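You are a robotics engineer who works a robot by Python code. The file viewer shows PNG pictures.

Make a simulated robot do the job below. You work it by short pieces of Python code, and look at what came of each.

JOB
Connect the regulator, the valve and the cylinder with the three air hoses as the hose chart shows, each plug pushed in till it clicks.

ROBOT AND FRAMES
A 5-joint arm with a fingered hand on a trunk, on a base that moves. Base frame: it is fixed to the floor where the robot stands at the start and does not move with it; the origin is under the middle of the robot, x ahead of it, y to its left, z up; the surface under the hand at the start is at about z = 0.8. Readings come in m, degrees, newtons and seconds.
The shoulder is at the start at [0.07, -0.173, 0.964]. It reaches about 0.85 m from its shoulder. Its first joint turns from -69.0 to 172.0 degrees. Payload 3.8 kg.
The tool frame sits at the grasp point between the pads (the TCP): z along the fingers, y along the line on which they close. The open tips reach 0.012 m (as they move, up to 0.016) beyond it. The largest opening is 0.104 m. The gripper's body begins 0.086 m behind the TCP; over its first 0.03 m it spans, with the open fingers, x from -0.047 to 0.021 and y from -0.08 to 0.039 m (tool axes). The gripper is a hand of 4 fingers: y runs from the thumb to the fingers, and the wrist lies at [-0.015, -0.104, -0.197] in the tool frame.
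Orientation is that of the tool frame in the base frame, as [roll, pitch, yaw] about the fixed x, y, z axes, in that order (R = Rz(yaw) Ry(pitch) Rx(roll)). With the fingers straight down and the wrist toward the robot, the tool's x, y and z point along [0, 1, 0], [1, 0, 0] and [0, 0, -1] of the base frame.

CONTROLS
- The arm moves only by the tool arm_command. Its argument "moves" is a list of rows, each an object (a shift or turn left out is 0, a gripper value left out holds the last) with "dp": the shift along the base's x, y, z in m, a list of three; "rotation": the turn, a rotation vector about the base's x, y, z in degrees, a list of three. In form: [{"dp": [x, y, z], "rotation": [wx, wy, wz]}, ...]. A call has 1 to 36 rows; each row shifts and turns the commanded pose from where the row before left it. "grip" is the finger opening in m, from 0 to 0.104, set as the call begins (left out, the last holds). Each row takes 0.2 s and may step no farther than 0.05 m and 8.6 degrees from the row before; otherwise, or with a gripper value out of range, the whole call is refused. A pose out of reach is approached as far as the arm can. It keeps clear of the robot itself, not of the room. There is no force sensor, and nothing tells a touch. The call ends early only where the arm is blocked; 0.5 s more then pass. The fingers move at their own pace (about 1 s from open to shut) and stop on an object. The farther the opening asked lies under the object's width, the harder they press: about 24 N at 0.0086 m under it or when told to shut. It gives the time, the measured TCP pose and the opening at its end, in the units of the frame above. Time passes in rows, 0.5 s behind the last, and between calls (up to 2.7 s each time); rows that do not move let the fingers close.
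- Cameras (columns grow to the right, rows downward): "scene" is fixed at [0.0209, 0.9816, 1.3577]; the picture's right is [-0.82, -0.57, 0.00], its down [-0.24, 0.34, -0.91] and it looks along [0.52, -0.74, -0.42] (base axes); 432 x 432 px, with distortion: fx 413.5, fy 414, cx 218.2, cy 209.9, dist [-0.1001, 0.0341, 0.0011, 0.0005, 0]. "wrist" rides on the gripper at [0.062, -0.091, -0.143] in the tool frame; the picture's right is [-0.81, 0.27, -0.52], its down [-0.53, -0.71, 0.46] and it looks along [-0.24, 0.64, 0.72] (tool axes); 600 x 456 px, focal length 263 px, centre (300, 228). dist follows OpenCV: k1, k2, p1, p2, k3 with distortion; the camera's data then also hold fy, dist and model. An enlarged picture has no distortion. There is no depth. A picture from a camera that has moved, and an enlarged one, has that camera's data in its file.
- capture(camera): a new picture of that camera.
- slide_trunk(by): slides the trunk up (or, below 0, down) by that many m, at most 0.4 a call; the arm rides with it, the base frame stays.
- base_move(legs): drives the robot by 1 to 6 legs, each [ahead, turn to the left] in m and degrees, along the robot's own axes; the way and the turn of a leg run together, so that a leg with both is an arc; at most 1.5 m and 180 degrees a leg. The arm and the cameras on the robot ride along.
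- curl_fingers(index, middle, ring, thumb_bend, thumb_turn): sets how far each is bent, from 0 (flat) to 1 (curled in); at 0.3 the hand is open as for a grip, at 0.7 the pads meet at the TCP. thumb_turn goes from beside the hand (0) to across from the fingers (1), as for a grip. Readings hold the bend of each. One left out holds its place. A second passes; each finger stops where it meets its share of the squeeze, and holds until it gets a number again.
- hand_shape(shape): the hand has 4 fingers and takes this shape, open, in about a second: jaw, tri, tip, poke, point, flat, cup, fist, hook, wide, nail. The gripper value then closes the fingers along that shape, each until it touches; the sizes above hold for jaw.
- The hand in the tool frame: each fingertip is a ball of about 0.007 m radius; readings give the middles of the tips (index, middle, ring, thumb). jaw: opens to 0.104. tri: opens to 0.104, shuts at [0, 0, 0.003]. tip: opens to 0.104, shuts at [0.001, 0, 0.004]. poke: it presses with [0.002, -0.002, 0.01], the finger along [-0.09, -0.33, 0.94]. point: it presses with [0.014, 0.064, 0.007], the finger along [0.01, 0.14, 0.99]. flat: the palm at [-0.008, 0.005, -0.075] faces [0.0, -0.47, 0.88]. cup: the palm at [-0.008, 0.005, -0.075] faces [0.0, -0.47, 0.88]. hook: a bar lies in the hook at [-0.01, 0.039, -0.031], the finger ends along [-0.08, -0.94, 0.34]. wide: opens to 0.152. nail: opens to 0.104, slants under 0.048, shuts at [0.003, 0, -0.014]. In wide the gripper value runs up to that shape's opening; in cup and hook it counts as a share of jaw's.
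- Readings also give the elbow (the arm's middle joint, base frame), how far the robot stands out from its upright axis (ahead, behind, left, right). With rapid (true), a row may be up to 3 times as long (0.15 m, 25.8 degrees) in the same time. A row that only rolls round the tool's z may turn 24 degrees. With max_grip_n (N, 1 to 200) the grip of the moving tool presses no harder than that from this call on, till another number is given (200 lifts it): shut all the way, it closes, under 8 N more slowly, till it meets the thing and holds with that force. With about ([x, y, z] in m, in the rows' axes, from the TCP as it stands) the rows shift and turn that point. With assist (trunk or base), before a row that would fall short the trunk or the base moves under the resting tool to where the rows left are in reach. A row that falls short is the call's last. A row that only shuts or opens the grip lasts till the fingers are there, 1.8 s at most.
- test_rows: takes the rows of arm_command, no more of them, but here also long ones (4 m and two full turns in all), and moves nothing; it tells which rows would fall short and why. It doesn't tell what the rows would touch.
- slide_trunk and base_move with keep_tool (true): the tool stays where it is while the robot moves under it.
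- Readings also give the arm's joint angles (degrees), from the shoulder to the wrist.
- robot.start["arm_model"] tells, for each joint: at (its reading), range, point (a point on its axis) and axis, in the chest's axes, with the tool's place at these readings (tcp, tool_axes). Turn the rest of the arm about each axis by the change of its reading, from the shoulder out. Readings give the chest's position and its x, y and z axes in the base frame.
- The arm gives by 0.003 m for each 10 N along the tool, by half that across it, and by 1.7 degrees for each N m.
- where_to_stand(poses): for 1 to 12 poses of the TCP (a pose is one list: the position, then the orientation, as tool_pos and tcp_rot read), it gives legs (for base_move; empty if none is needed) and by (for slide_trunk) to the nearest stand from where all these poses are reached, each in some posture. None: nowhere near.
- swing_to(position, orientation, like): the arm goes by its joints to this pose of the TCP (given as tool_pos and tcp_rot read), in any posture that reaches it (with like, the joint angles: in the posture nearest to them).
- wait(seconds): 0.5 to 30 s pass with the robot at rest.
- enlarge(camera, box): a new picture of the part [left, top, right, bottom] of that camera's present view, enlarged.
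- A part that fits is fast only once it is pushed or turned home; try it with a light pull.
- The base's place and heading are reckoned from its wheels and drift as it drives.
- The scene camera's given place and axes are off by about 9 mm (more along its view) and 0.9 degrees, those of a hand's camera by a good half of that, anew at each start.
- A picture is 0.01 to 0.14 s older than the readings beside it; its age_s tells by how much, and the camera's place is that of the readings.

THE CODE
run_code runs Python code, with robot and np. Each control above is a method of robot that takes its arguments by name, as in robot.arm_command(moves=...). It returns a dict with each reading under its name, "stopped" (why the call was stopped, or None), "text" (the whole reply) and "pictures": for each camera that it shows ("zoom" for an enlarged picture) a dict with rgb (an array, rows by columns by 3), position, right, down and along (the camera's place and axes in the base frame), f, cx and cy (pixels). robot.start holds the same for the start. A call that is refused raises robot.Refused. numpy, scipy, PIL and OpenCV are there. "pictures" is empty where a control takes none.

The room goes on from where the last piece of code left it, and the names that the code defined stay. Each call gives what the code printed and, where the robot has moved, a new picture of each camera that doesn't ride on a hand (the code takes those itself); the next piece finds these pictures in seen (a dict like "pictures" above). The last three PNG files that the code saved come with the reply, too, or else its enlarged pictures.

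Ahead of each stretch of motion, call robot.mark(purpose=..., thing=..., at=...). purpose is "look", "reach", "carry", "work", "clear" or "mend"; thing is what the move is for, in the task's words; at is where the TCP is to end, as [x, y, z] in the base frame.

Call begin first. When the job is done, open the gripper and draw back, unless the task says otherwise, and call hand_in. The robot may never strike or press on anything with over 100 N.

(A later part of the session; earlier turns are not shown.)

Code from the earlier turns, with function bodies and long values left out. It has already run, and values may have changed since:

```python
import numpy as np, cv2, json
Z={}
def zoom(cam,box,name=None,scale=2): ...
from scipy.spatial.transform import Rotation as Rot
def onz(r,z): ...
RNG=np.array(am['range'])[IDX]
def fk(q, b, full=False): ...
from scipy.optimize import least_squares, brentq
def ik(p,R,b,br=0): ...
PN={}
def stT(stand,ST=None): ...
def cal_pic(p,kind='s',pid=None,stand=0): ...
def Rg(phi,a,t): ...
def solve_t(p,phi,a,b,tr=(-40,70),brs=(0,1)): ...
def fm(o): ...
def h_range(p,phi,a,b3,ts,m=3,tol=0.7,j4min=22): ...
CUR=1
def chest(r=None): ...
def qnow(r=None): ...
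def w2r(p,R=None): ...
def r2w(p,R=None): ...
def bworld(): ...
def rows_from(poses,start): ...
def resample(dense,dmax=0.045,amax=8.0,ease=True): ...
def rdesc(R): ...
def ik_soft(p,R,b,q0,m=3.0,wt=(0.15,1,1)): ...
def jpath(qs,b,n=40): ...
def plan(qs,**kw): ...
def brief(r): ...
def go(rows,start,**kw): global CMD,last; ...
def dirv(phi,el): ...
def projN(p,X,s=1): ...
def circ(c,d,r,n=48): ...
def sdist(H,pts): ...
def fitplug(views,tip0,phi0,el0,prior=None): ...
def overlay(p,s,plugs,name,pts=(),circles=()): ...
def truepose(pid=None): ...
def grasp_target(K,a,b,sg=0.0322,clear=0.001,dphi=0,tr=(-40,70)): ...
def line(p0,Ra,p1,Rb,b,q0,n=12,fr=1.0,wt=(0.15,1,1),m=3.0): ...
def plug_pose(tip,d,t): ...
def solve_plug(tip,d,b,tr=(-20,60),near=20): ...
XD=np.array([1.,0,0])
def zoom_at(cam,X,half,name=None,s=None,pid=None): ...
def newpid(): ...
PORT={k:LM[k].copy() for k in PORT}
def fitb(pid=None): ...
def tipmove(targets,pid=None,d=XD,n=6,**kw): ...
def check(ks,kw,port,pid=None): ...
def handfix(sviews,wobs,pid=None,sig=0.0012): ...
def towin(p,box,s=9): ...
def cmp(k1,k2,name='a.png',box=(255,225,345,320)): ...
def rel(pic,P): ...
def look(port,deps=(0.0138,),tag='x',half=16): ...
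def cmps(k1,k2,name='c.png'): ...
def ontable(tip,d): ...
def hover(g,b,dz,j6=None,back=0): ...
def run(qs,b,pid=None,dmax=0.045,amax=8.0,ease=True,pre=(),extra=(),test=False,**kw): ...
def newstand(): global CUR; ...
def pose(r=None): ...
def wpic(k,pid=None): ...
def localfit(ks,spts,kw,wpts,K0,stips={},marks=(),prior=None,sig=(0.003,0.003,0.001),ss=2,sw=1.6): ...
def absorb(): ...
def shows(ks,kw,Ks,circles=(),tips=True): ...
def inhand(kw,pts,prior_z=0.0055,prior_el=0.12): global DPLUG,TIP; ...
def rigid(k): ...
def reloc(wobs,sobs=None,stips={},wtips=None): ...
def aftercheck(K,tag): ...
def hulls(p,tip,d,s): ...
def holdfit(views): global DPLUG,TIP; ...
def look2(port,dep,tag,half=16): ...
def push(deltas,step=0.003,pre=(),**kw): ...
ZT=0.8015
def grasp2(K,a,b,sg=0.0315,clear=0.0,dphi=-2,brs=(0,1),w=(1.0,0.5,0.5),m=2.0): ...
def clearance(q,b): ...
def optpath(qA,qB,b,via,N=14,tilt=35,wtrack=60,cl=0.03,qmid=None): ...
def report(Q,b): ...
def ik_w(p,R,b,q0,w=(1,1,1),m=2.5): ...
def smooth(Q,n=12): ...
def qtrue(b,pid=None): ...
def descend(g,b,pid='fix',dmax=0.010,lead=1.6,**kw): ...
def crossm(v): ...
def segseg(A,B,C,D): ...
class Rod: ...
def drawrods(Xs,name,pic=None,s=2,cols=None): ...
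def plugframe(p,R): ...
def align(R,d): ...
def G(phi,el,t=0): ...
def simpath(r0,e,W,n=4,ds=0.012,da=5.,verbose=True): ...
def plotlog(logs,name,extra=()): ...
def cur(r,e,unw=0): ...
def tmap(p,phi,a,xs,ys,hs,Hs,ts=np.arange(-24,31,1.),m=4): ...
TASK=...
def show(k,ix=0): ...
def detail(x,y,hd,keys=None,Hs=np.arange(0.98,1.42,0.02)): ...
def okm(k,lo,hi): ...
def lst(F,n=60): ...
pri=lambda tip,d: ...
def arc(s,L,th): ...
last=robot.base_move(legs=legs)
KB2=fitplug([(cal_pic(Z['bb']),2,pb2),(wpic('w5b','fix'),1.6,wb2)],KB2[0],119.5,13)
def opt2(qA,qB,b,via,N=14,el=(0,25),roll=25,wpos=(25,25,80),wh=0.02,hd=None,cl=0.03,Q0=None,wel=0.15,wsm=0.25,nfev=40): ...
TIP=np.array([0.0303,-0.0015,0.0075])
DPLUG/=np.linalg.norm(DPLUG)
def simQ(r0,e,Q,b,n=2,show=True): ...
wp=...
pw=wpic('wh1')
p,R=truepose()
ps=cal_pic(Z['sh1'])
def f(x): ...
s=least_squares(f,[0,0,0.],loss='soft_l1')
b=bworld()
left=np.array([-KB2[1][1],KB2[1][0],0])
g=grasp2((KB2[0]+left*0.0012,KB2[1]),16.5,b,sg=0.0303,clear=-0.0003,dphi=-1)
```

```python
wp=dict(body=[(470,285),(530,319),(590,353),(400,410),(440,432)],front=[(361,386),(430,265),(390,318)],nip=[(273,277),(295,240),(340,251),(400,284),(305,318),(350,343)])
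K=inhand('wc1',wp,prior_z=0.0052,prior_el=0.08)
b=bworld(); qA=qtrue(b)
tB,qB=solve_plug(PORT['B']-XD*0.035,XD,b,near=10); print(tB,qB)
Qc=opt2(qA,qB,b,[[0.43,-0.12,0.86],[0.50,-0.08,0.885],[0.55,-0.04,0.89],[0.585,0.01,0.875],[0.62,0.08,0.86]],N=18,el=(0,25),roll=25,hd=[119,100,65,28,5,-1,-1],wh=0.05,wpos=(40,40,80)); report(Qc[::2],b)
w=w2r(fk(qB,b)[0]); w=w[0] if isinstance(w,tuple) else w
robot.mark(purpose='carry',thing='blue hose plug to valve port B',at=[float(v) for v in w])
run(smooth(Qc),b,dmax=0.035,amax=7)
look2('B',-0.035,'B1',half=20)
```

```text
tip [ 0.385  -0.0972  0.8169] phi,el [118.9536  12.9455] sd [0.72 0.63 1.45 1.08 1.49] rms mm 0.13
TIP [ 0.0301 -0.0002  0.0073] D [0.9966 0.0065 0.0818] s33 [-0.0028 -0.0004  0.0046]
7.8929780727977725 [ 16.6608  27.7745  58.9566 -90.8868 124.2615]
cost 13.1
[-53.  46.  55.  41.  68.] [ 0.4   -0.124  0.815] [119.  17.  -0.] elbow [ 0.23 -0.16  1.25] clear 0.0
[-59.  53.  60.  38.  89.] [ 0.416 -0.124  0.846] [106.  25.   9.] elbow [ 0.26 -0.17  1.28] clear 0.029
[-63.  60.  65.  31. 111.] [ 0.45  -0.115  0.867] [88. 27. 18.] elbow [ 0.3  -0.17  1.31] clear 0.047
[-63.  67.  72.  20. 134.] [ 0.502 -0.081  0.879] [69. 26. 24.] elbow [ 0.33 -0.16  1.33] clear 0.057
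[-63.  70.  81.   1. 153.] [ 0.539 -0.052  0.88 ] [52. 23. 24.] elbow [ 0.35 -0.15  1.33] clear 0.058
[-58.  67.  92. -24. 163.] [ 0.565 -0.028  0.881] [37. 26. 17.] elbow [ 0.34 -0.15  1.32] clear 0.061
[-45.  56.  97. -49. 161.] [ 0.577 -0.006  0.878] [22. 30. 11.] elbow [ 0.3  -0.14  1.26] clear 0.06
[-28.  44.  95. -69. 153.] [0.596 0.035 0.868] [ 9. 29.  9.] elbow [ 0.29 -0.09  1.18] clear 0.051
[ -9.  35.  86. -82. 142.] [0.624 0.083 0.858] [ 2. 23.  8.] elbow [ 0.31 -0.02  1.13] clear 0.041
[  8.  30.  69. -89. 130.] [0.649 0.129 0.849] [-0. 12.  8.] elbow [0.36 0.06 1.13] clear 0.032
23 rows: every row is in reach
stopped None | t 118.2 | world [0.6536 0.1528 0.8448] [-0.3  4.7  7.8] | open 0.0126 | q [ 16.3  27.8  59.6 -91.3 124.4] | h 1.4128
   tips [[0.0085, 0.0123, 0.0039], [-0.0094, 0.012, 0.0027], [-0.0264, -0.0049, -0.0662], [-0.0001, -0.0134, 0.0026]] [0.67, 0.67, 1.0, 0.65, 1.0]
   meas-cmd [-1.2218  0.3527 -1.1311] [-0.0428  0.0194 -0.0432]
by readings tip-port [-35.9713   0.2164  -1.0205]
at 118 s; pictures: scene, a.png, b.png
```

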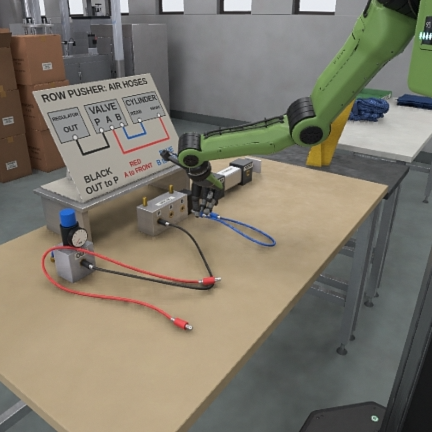

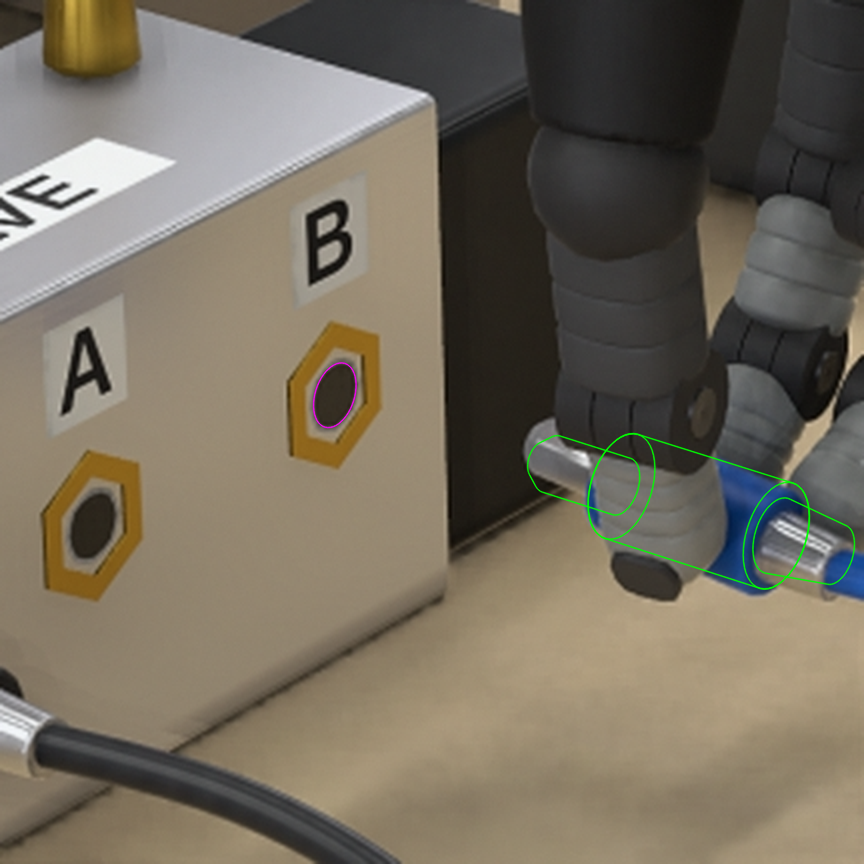

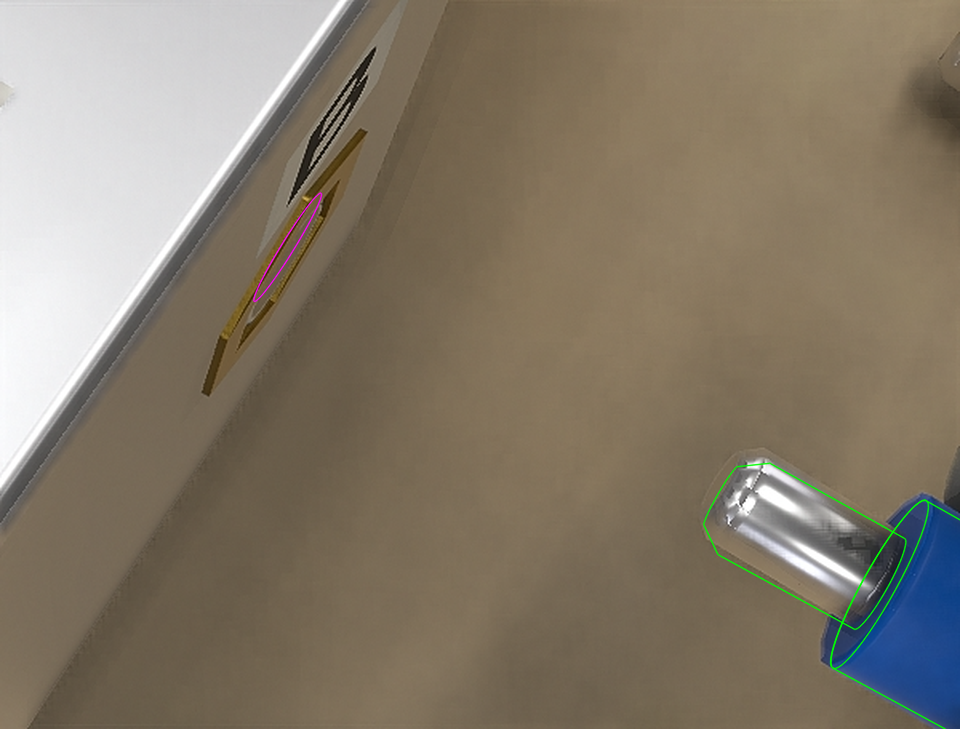

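```python
p,R=truepose(); tip=p+R@TIP
Z['sB1b']=zoom_at('scene',tip-XD*0.022,14,'a.png'); Z['wB1b']=zoom_at('wrist',tip-XD*0.015,36,'b.png')
zoom('scene',[170,180,290,300],'c.png',2);
```

```text
at 118 s; pictures: a.png, b.png, c.png
```

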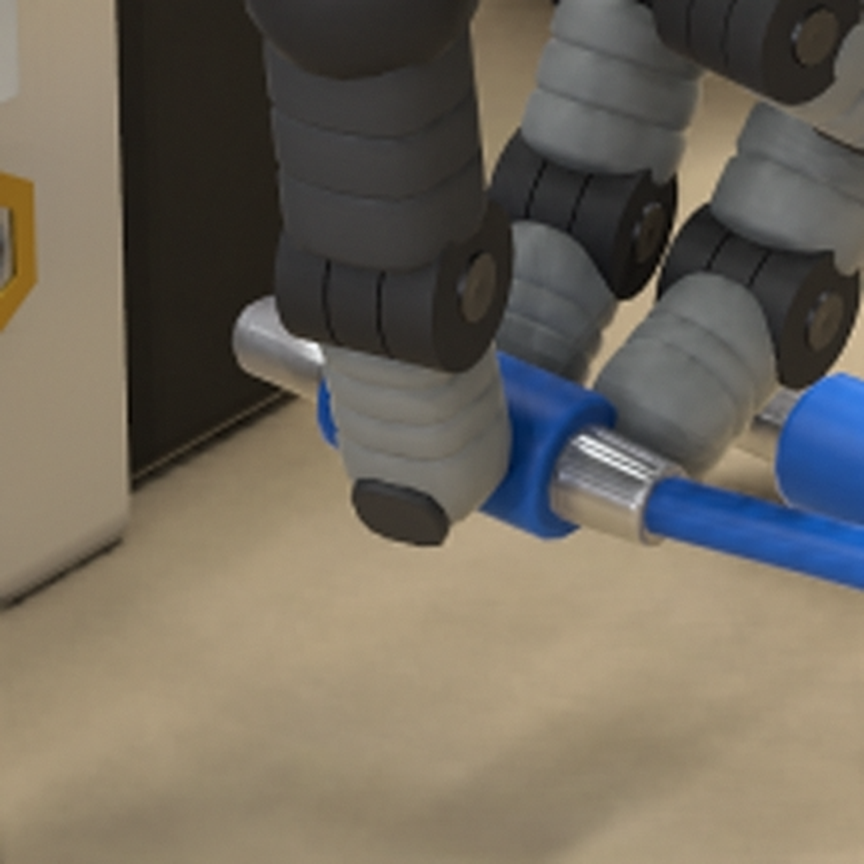

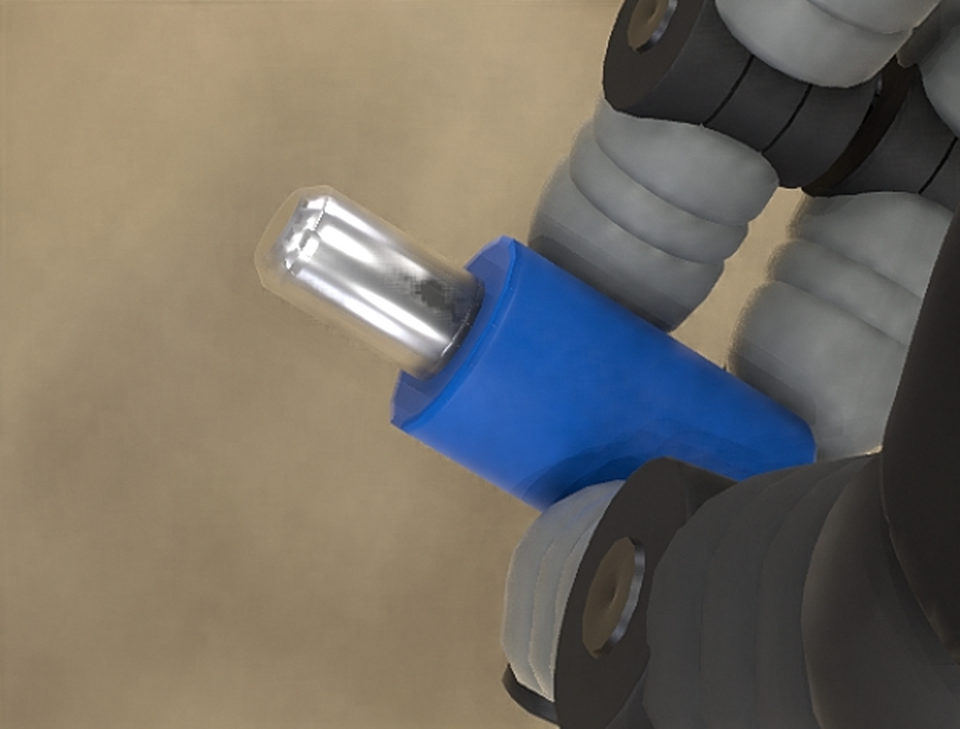

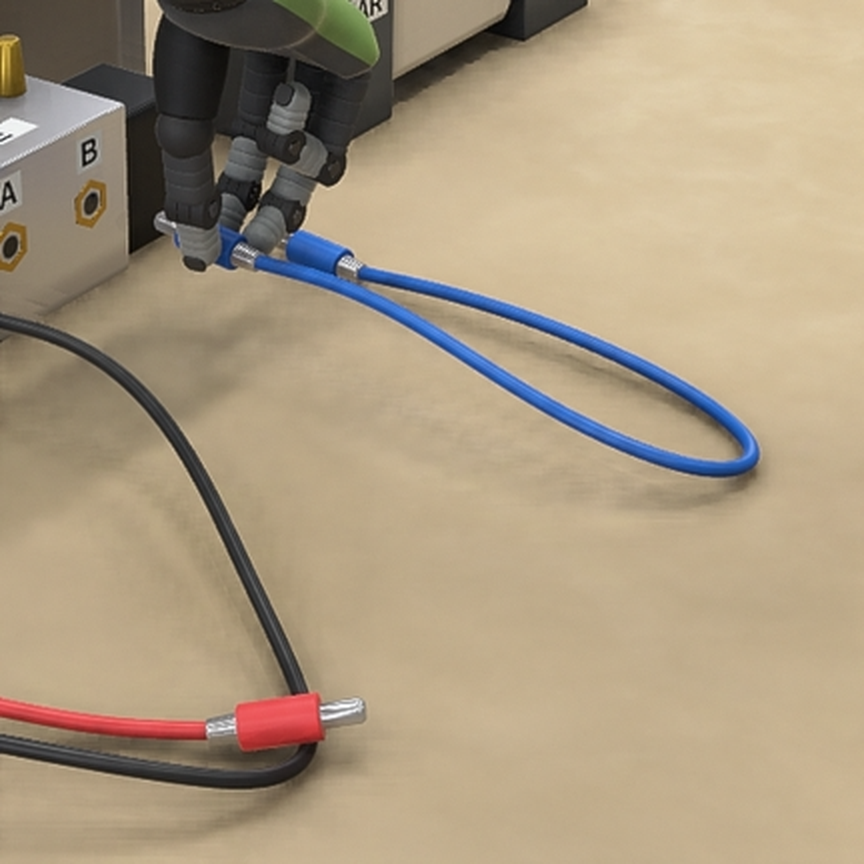

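```python
sp=dict(nip=[(233,342),(247,310),(272,297),(250,375),(310,397)],body=[(520,359),(590,392),(500,519),(540,537),(318,410),(330,442)],rear=[(612,410),(560,537)],fer=[(620,440),(680,468),(600,532),(650,545)])
wp=dict(body=[(560,270),(700,356),(790,412),(440,456),(520,502)],front=[(391,420),(505,237),(468,268),(400,373),(517,255)],rear=[(815,445)],nip=[(256,258),(280,210),(315,185),(380,213),(450,256),(290,305),(380,357)])
pw=wpic('wB1'); pwb=wpic('wB1b')
def conv(k1,s1,uv,k2,s2):
    a=wpic(k1); c=wpic(k2); d=a['along']+a['right']*(uv[0]/s1-a['cx'])/a['f']+a['down']*(uv[1]/s1-a['cy'])/a['f']
    X=a['position']+d*0.2; u=projN(c,X,s2)[0]; u0=projN(a,X,s1)[0]; return u+(np.array(uv)-u0)*c['f']*s2/(a['f']*s1)
mk=conv('wB1',1.6,(286.5,262.5),'wB1b',1.6)
K=localfit('sB1b',sp,'wB1b',wp,(tip,R@DPLUG),marks=[(PORT['B'],mk,3)])
p,R=truepose('fix'); TIP=R.T@(K[0]-p); DPLUG=R.T@K[1]; print(TIP,DPLUG,TIP-DPLUG*0.03,(K[0]-PORT['B'])*1000)
shows('sB1b','wB1b',[K]); overlay(wpic('wB1','fix'),1.6,[K],'c.png',circles=[(PORT['B'],XD,0.0045),(PORT['B'],XD,0.0105)])
```

```text
tip [0.6855 0.1535 0.8436] phi,el [0.2732 6.1882] hand fix mm [ 0.5347 -1.3852 -0.6175] 
 sd [0.23 0.32 0.29 0.63 0.54 0.18 0.46 0.78] rms 0.76 max 1.9
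[ 0.0312 -0.0018  0.0034] [ 0.9996 -0.0137 -0.0246] [ 0.0012 -0.0014  0.0041] [-34.5991  -0.1262   2.5678]
at 118 s; pictures: a.png, b.png, c.png
```

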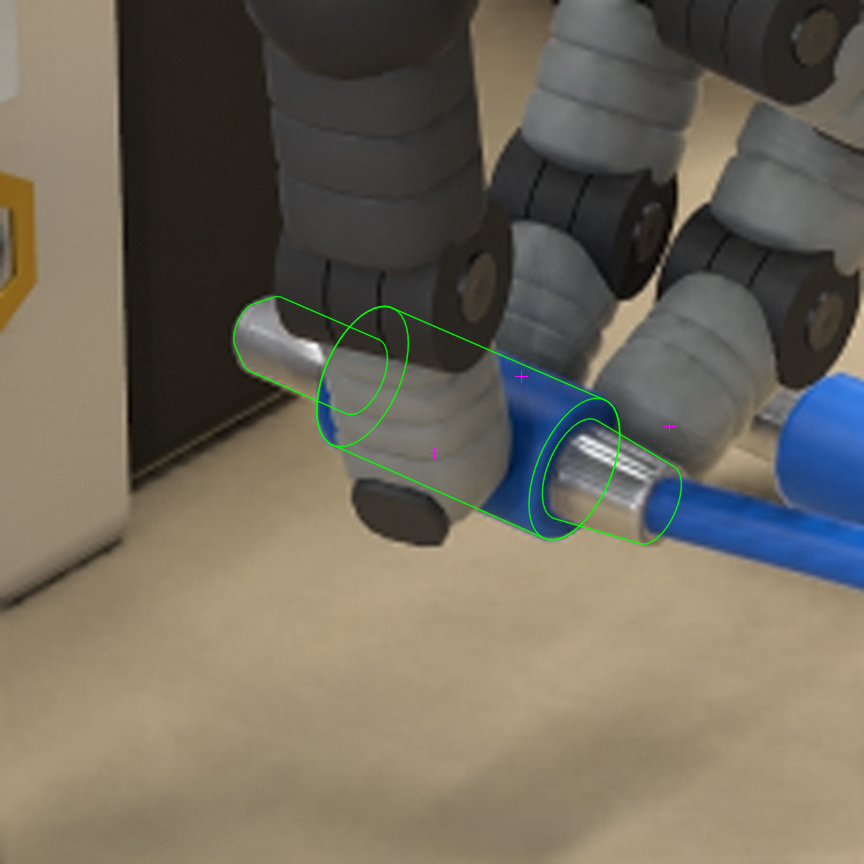

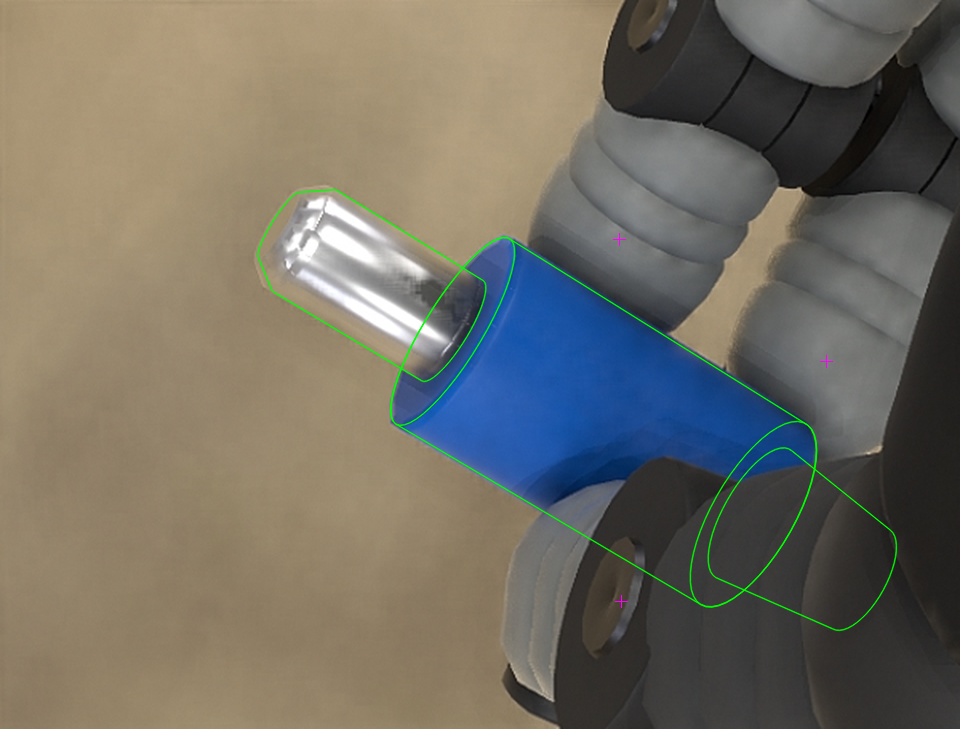

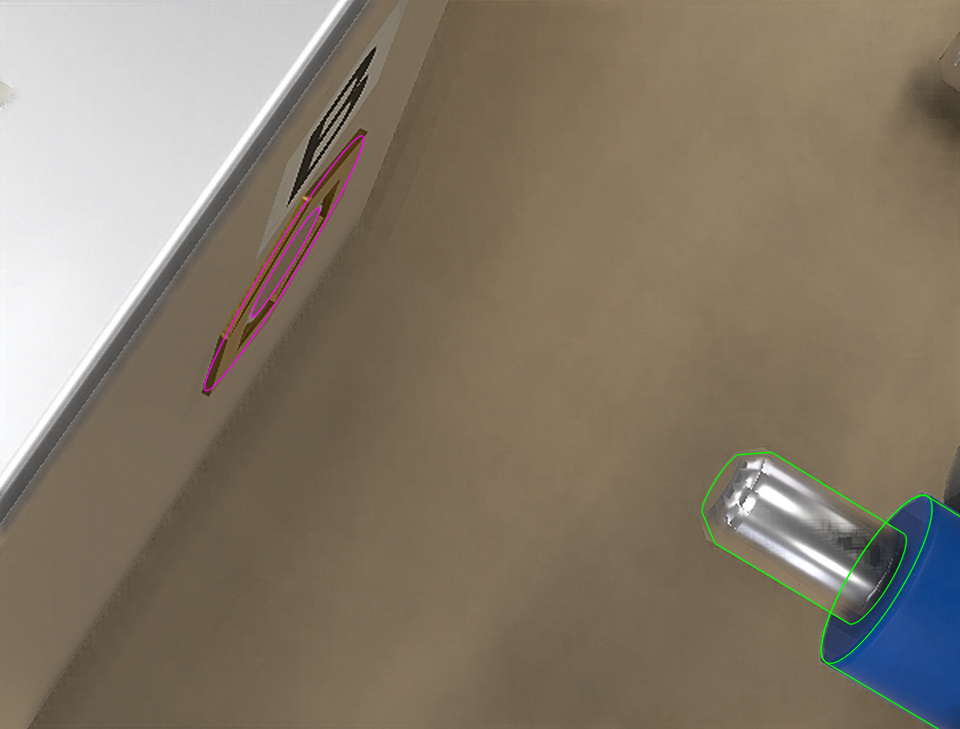

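```python
absorb()
tipmove([PORT['B']-XD*0.0045],'fix',dmax=0.010,amax=3); PN.pop('fix',None)
look2('B',-0.0045,'B2',half=12)
```

```text
out-of-plane error -0.13
5 rows: every row is in reach
stopped None | t 119.9 | world [0.6855 0.15   0.8453] [-0.3 -1.8  8.9] | open 0.0085 | q [ 30.5  28.5  36.4 -85.  115.7] | h 1.4128
   tips [[0.0085, 0.0123, 0.0039], [-0.0094, 0.0114, 0.0042], [-0.0251, -0.0076, -0.0543], [-0.0001, -0.0134, 0.0026]] [0.66, 0.67, 0.95, 0.67, 1.0]
   meas-cmd [ 0.7608 -1.6025 -0.3895] [-0.1142  0.2667  0.2655]
by readings tip-port [-3.4731 -1.5581  0.1947]
at 120 s; pictures: scene, a.png, b.png
```

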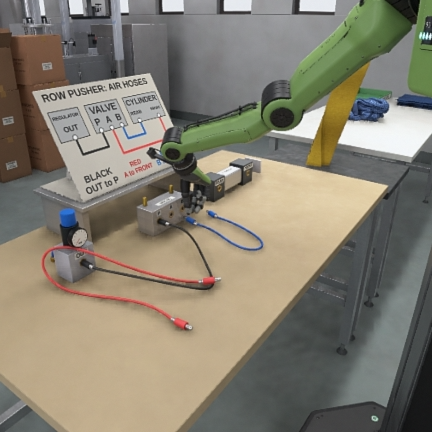

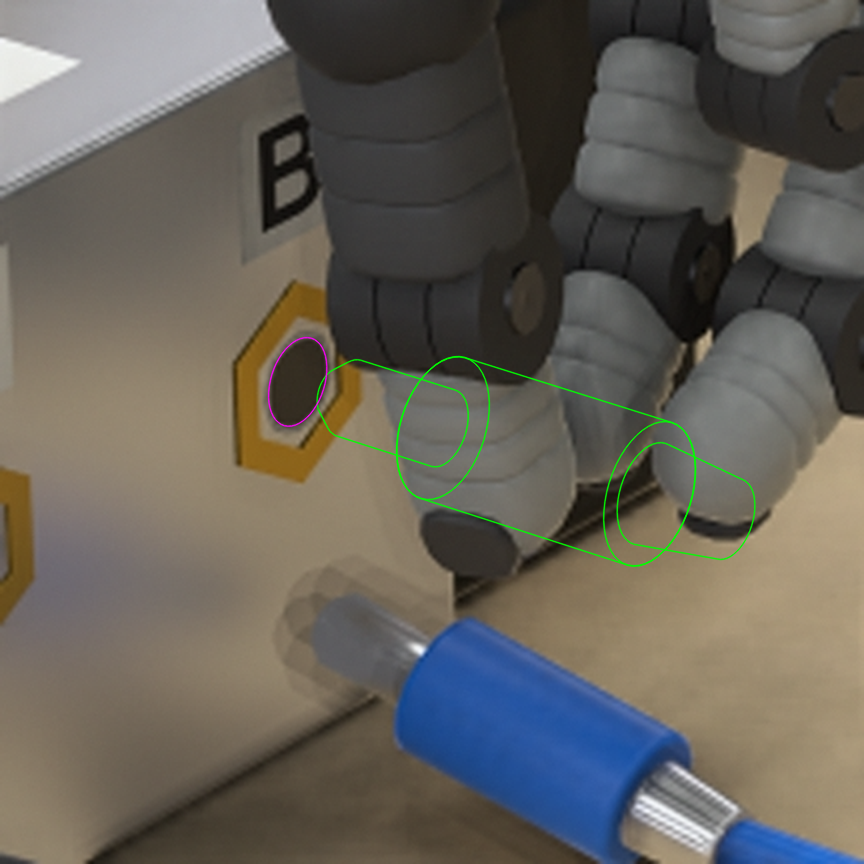

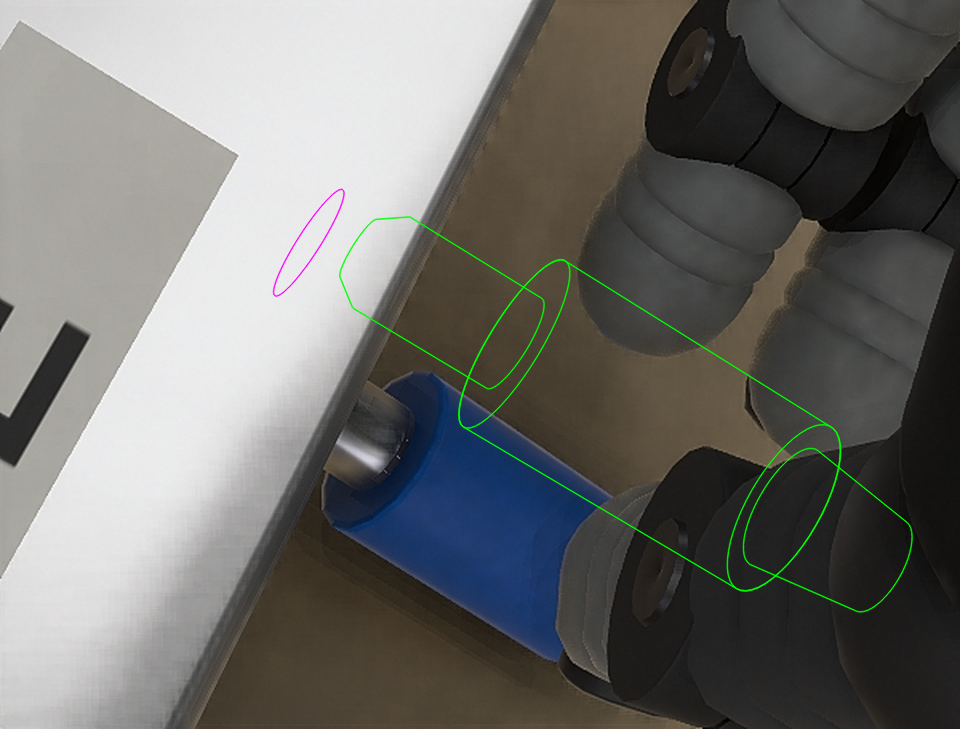

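```python
X=np.array([0.695,0.157,0.818])
Z['sB3']=zoom_at('scene',X,14,'a.png'); Z['wB3']=zoom_at('wrist',X,40,'b.png')
zoom('scene',[170,180,290,300],'c.png',2); print(last['text'])
```

```text
time_s: 119.9
tool_pos: [0.6867, 0.1408, 0.8453]
tcp_rot: [-171.1, 1.8, -1.1]
opening: 0.0085
shape: tri
bend: [0.66, 0.67, 0.95, 0.67, 1.0]
fingertips: [[0.0085, 0.0123, 0.0039], [-0.0094, 0.0114, 0.0042], [-0.0251, -0.0076, -0.0543], [-0.0001, -0.0134, 0.0026]]
joint angles: [30.5, 28.5, 0.0, 36.4, 0.0, -85.0, 115.7]
elbow: [0.4311, 0.1353, 1.1697]
joints allow a turn about the tool's z of: [10.0, 0.0]
trunk travel left (down, up): [-0.864, 0.076]
robot x, y, heading: [0.0214, 0.2073, 43.7]
stands out: [0.56, 0.272, 0.309, 0.559]
chest position: [0.0214, 0.205, 1.4128]
chest axes: [[0.7235, 0.6904, 0.0001], [-0.6904, 0.7235, 0.0002], [0.0001, -0.0002, 1.0]]
at 120 s; pictures: a.png, b.png, c.png
```

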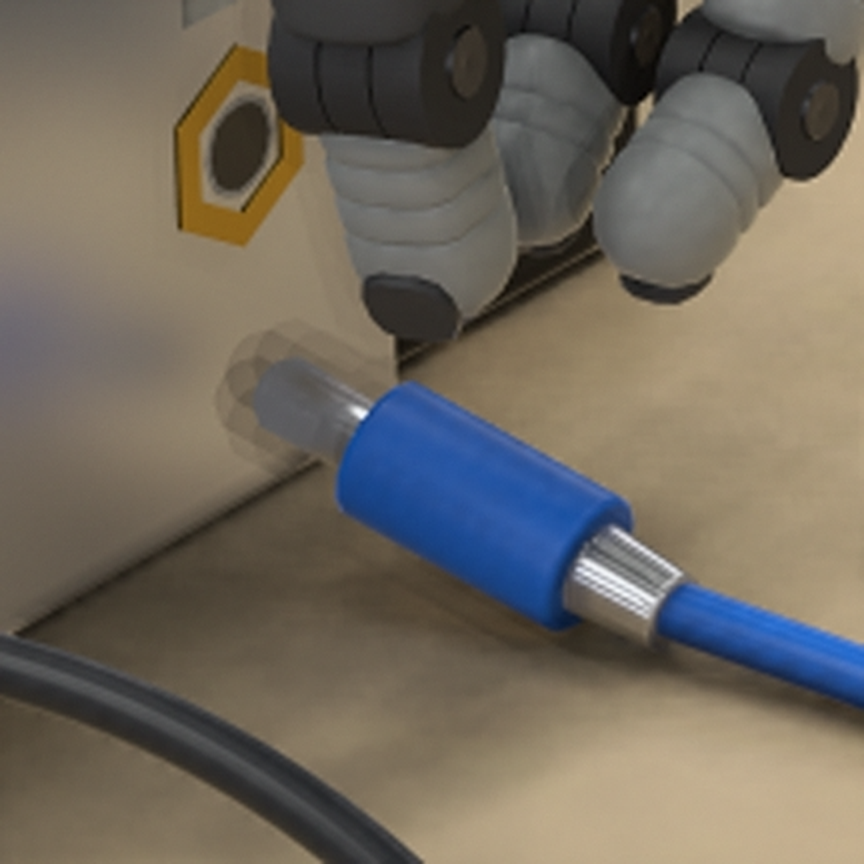

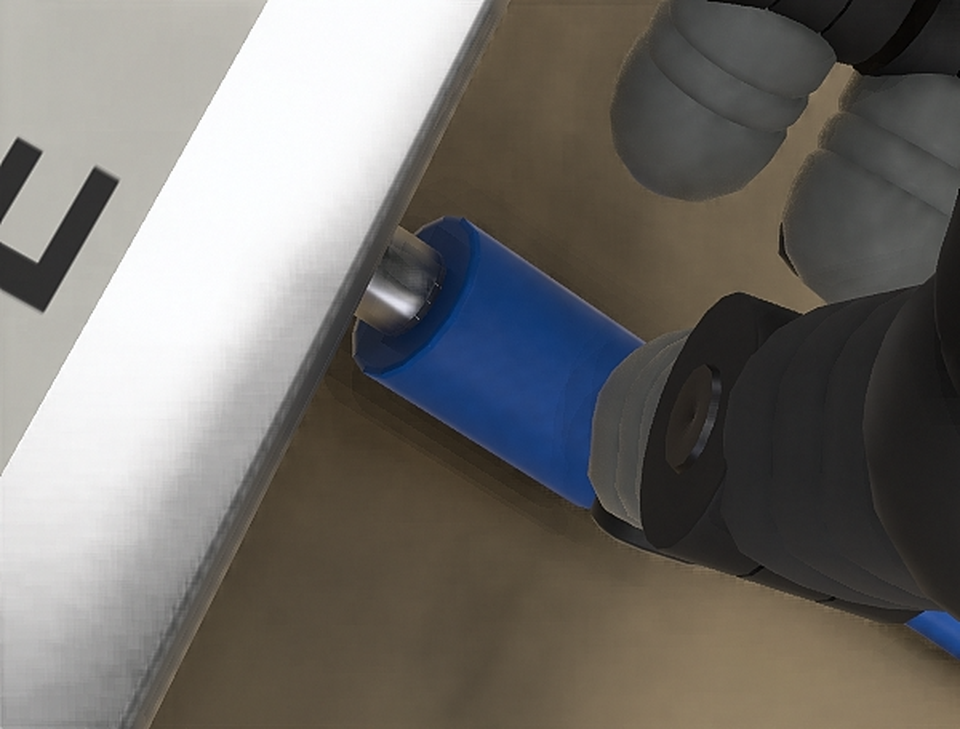

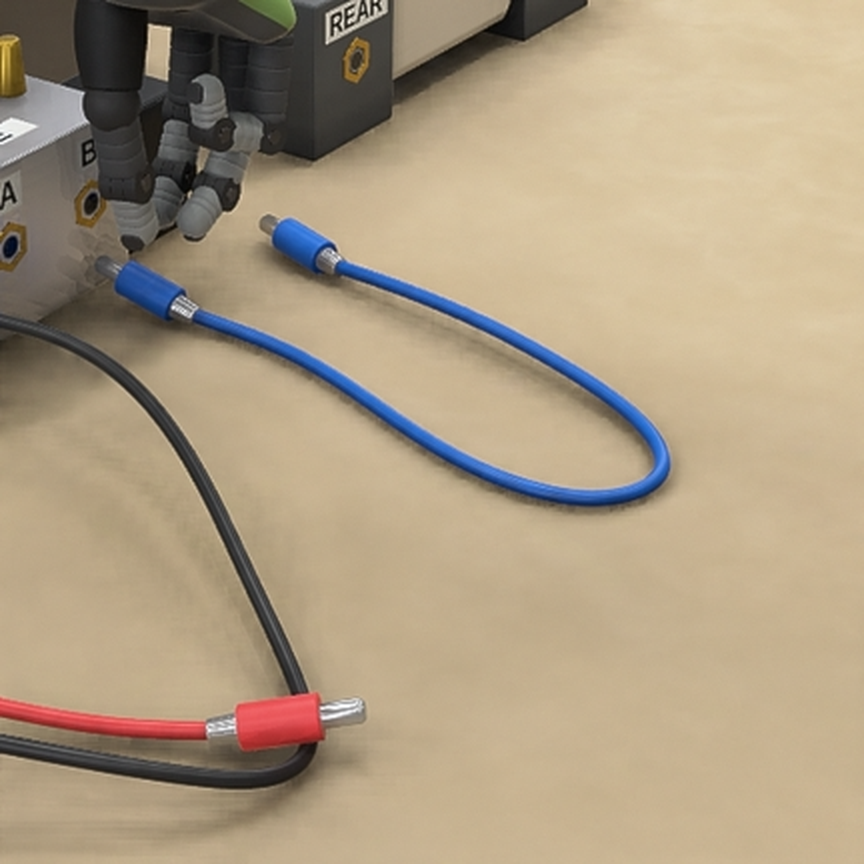

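```python
sp=dict(body=[(450,401),(550,456),(600,483),(380,535),(470,585),(530,618)],front=[(338,490),(355,432),(400,384)],rear=[(632,510),(560,630)],nip=[(255,400),(285,362),(330,372),(280,441),(320,462)],fer=[(660,553),(600,622),(648,645),(688,578)])
wp=dict(body=[(500,243),(560,285),(630,333),(400,393),(500,456),(570,497)],front=[(353,345),(368,375),(447,216),(418,233),(470,225),(420,350)],nip=[(405,228),(365,324)])
K=localfit('sB3',sp,'wB3',wp,(np.array([0.718,0.157,0.82]),dirv(0,14)),stips={1:(668,205)},prior=lambda tip,d:[(tip[2]-d[2]*0.0393-ZT-0.0071)/0.0008],sig=(0.0012,0.0012,0.001))
shows('sB3','wB3',[K]); KB2=K
b=bworld()
for a in (8,12,16,20):
    g=grasp2(K,a,b,sg=0.028,clear=-0.0003,dphi=0); print(a,g[0],g[2:], g[1].T@(K[0]-g[0]),g[1].T@K[1])
```

```text
tip [0.7148 0.1564 0.8173] phi,el [ 2.4104 13.1642] hand fix mm [0.4061 1.3808 0.0078] 
 sd [0.72 0.9  0.6  0.62 0.59 0.84 0.81 0.86] rms 0.78 max 2.1
8 [0.6872 0.1545 0.817 ] (array([ 26.9147,  27.2576,  36.6816, -75.8312, 122.4764]), array([-1.9,  5.4, 11.7]), np.float64(5.96)) [ 0.0274 -0.0023  0.0028] [ 0.9879 -0.0999 -0.1182]
12 [0.687  0.1545 0.8173] (array([ 25.8739,  27.1788,  38.4472, -76.2835, 125.4649]), array([-4.1,  6.9, 11.9]), np.float64(6.11)) [ 0.0273 -0.0031  0.004 ] [ 0.9878 -0.1306 -0.0853]
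16 [0.6869 0.1545 0.8176] (array([ 24.712 ,  27.114 ,  40.3783, -76.6352, 128.3903]), array([-6.1,  8.4, 12.2]), np.float64(6.42)) [ 0.0272 -0.0038  0.0053] [ 0.986  -0.1585 -0.0513]
20 [0.6868 0.1545 0.818 ] (array([ 23.4361,  27.0663,  42.4513, -76.8613, 131.2552]), array([-8. , 10.1, 12.7]), np.float64(6.87)) [ 0.0269 -0.0044  0.0067] [ 0.9829 -0.1834 -0.0161]
at 120 s; pictures: a.png, b.png
```

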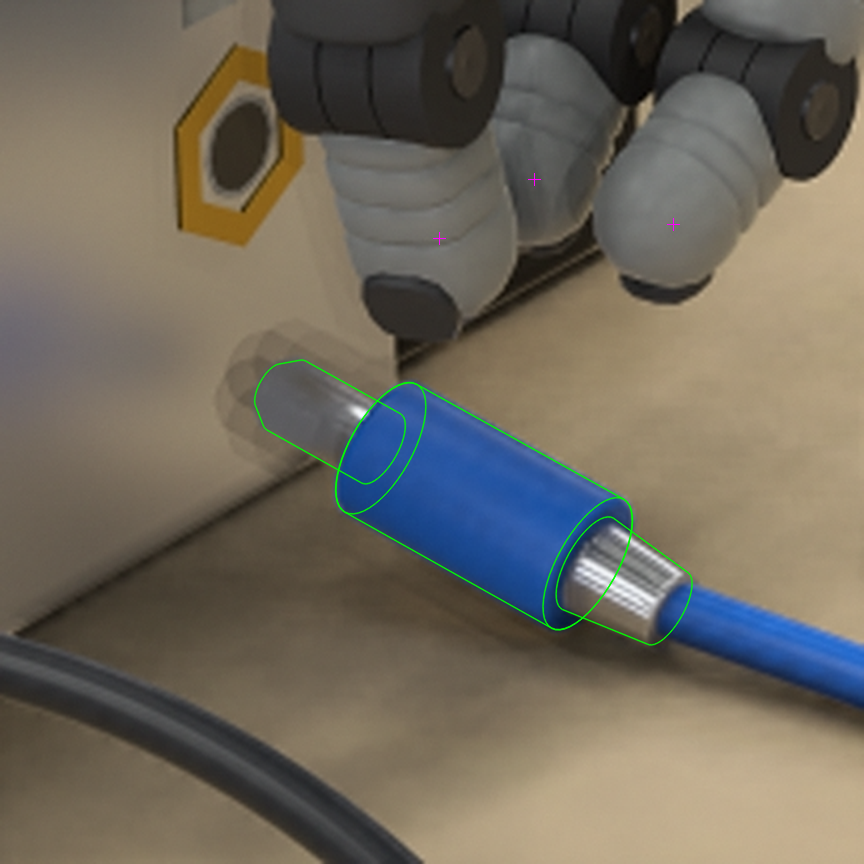

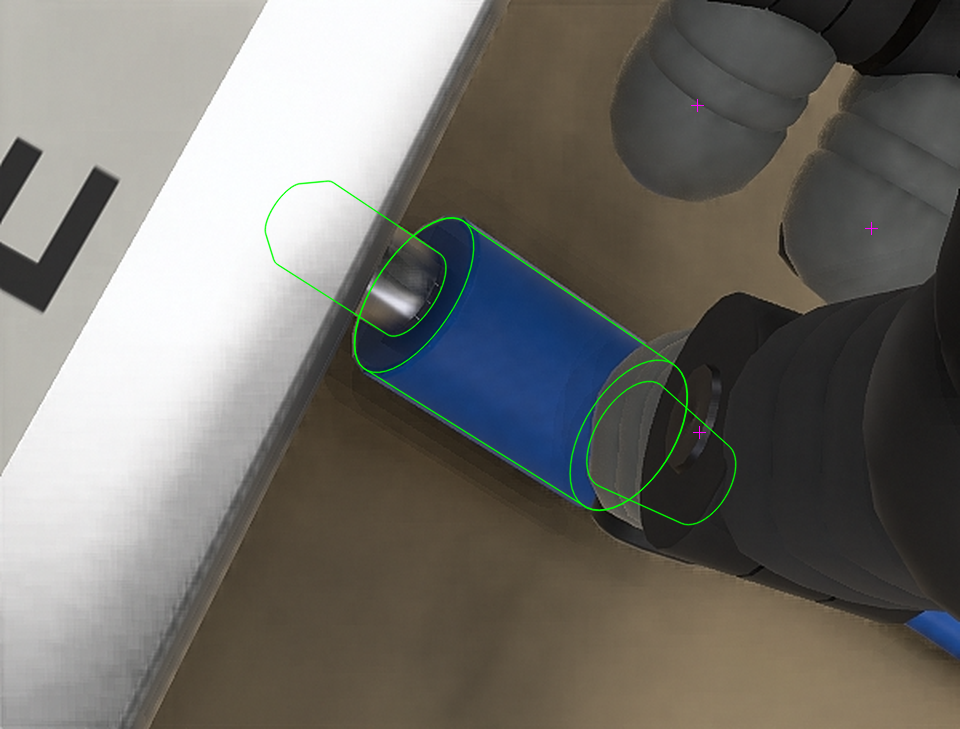

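```python
c=K[0]-K[1]*0.0275
TASK['b2']=(tuple(c+[0,0,0.004]),2.4,12); TASK['B0']=((0.680,0.154,0.845),0,2); TASK['B']=((0.710,0.154,0.845),0,2)
o=onz(cal_pic(robot.capture(camera='scene')['pictures']['scene']),170+303/7.2,180+246/7.2,0.809) if False else None
Z['sb1']=zoom('scene',[200,202,228,230],'a.png',2)
for hd in (44.5,52,58,64): detail(b[0],b[1],hd,['b2','B0','B'],np.arange(1.22,1.45,0.02))
```

```text
stand 0.018722825907401 0.20640478254565126 44.5
     122 124 126 128 130 132 134 136 138 140 142 144
b2     .   5   6   7   8   8   9  11  12  13  14  16
B0     .   .   .   .   4   5   6   7   8   9  10  11
B      .   .   .   6   6   7   8   9  10  11  13   .
stand 0.018722825907401 0.20640478254565126 52
     122 124 126 128 130 132 134 136 138 140 142 144
b2     .   .  -4  -2  -1   0   1   3   4   5   7   9
B0     .   .   .   .   .  -4  -3  -2  -1   1   2   4
B      .   .   .   .  -3  -2  -1   1   2   4   6   .
stand 0.018722825907401 0.20640478254565126 58
     122 124 126 128 130 132 134 136 138 140 142 144
b2     .   .   . -10  -9  -7  -6  -4  -3  -1   1   3
B0     .   .   .   .   .   . -10  -9  -8  -6  -4  -2
B      .   .   .   . -10  -9  -8  -6  -4  -2   1   .
stand 0.018722825907401 0.20640478254565126 64
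     122 124 126 128 130 132 134 136 138 140 142 144
b2     .   .   .   . -17 -15 -13 -11  -9  -7  -5  -2
B0     .   .   .   .   .   . -18 -16 -14 -12 -10  -7
B      .   .   .   . -18 -16 -15 -13 -11  -8   .   .
at 120 s; pictures: a.png
```

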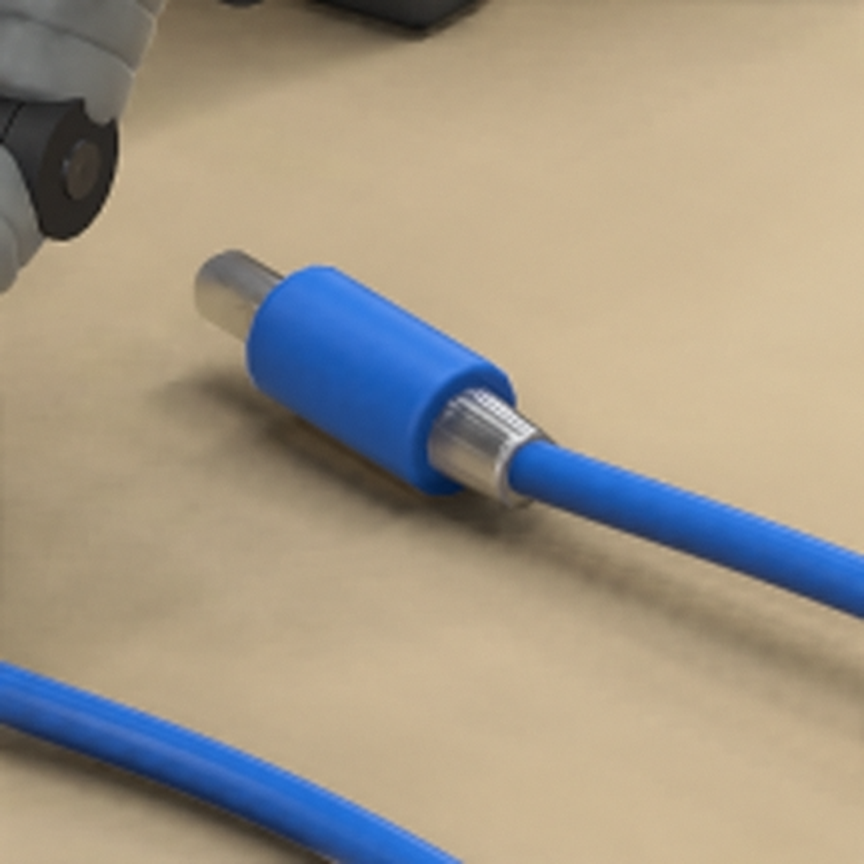

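```python
sp1=dict(body=[(380,293),(450,336),(300,413),(380,466)],front=[(246,350),(262,302),(320,265)],rear=[(514,400),(440,496),(495,365)],nip=[(195,290),(215,256),(250,256),(210,322)],fer=[(525,416),(480,494),(510,507)])
KB1=fitplug([(cal_pic(Z['sb1']),2,sp1)],[0.69,0.065,0.812],-10,4,prior=pri)
bn=np.array([b[0],b[1],54.5,1.325])
TIPZ=0.0087
def grasp3(K,a,b,sg=0.0275,dphi=0,w=(0.3,0.6,0.6),press=0.0,m=2.5,brs=(0,1),floor=None,yo=0.019):
    """level pinch: finger line on the plug's axis, lifted only as far as the nails need"""
    tip,d=K; phi=np.degrees(np.arctan2(d[1],d[0]))+dphi; c=tip-d*sg; R=Rg(phi,a,0); best=None; fl=ZT if floor is None else floor
    def place(RR):
        p=c-RR@np.array([0,0,0.0036]); low=min((p+RR@np.array(f))[2] for f in [(-0.0088,yo,0.0038),(-0.0088,0.013,0.0038),(0.0089,yo,0.004),(0,-yo,0.0033)])
        return p+[0,0,max(0,fl+0.007-press-low)]
    for br in brs:
        q,e=ik(place(R),R,b,br)
        if q is None or not np.isfinite(q).all(): continue
        def f(q):
            pp,RR=fk(q,b); e=np.degrees(Rot.from_matrix(R.T@RR).as_rotvec()); return np.r_[(pp-place(RR))*3000,e*np.array(w)*0.3]
        lo,hi=RNG[:,0]+m,RNG[:,1]-m; lo[2]=20
        s=least_squares(f,np.clip(q,lo+1e-3,hi-1e-3),bounds=(lo,hi))
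        if best is None or s.cost<best.cost: best=s
    p,RR=fk(best.x,b); return p,RR,best.x,np.round(rdesc(RR),1),round(best.cost,2)
g=grasp3(KB2,13,bn); print(g[0],g[2:],g[1].T@(KB2[0]-g[0]),g[1].T@KB2[1])
qh=ik_w(g[0]+[-0.008,0,0.032],g[1],bn,g[2]); print(qh,fk(qh,bn)[0],rdesc(fk(qh,bn)[1]))
qA=qtrue(b,'fix'); Q=[qA+(qh-qA)*f for f in np.linspace(0,1,7)]; report(Q,b)
```

```text
tip [0.6901 0.0762 0.8118] phi,el [-13.8722   4.3003] sd [0.89 1.26 0.76 0.76 0.59] rms mm 0.16
[0.6872 0.1554 0.8145] (array([  7.6976,  37.9207,  69.1706, -98.7913, 133.9704]), array([ 2.6, 13.2, -2.9]), np.float64(0.04)) [0.0275 0.0001 0.0036] [1.     0.0029 0.0011]
[   5.6383   39.6427   77.174  -106.131   134.2971] [0.6792 0.1554 0.8465] (np.float64(3.095580692390594), np.float64(13.85818379535442), np.float64(-5.155569944054477))
[ 31.  28.  35. -84. 116.] [0.686 0.151 0.845] [-0. -2.  9.] elbow [0.43 0.15 1.17] clear 0.013
[ 27.  30.  42. -88. 119.] [0.687 0.127 0.856] [-3.  1.  7.] elbow [0.42 0.12 1.17] clear 0.014
[ 23.  32.  49. -91. 122.] [0.686 0.104 0.869] [-4.  3.  4.] elbow [0.41 0.1  1.16] clear 0.023
[ 18.  34.  56. -95. 125.] [0.683 0.084 0.883] [-6.  6.  1.] elbow [0.4  0.08 1.16] clear 0.026
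[ 14.  36.  63. -99. 128.] [0.678 0.067 0.899] [-6.  8. -1.] elbow [0.4  0.06 1.15] clear 0.033
[  10.   38.   70. -102.  131.] [0.67  0.053 0.917] [-7. 11. -3.] elbow [0.39 0.04 1.15] clear 0.048
[   6.   40.   77. -106.  134.] [0.66  0.041 0.934] [-7. 14. -5.] elbow [0.38 0.02 1.16] clear 0.068
at 120 s; pictures: none, as the robot has not moved
```

```python
def wat(X):
    w=w2r(X); w=w[0] if isinstance(w,tuple) else w
    return [float(v) for v in w]
robot.mark(purpose='mend',thing='blue hose plug that slipped',at=wat(g[0]))
qm=ik_w(np.array([0.675,0.11,0.878]),fk(Q[2],b)[1],b,Q[2])
run(smooth([qA,qm,qh]),b,'fix',dmax=0.03,amax=6,grip=0.026); PN.pop('fix',None)
last=robot.base_move(legs=[[0,float(bn[2]-b[2])]]); brief(last); newstand(); print(bworld())
p,R=truepose(); print('hand after the slide would be at',p+[0,0,bn[3]-bworld()[3]])
if abs(p[1]-0.155)<0.02 and p[0]<0.69:
    last=robot.slide_trunk(by=float(bn[3]-bworld()[3])); brief(last)
    aftercheck(KB2,'h2')
```

```text
6 rows: every row is in reach
stopped None | t 121.6 | world [0.6594 0.0413 0.9354] [-6.9 14.4 -5.2] | open 0.0241 | q [   4.9   39.8   78.5 -106.6  134.9] | h 1.4128
   tips [[0.0097, 0.02, 0.0036], [-0.0089, 0.0202, 0.0039], [-0.0251, -0.0076, -0.0543], [-0.0006, -0.0212, 0.0026]] [0.6, 0.6, 0.95, 0.61, 1.0]
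   meas-cmd [-0.4785  1.3512  1.0914] [-0.1406 -0.4818  0.0398]
stopped None | t 123.1 | world [0.6792 0.1546 0.935 ] [ 3.1 14.3 -5.2] | open 0.0241 | q [   5.    39.8   78.4 -106.6  134.8] | h 1.4117
   tips [[0.0097, 0.02, 0.0036], [-0.0089, 0.0202, 0.0039], [-0.0251, -0.0076, -0.0543], [-0.0006, -0.0212, 0.0026]] [0.6, 0.6, 0.95, 0.61, 1.0]
[ 0.0189  0.2064 54.4855  1.4117]
hand after the slide would be at [0.6792 0.1546 0.8483]
stopped None | t 124.7 | world [0.6789 0.154  0.8492] [ 3.1 14.3 -5.1] | open 0.0241 | q [   5.1   39.8   78.2 -106.4  134.8] | h 1.3266
   tips [[0.0097, 0.02, 0.0036], [-0.0089, 0.0202, 0.0039], [-0.0251, -0.0076, -0.0543], [-0.0006, -0.0212, 0.0026]] [0.6, 0.6, 0.95, 0.61, 1.0]
in tool s=32 [-0.0051 -0.0044  0.039 ] [0.9997 0.0105 0.0211]
at 125 s; pictures: scene, a.png, b.png
```

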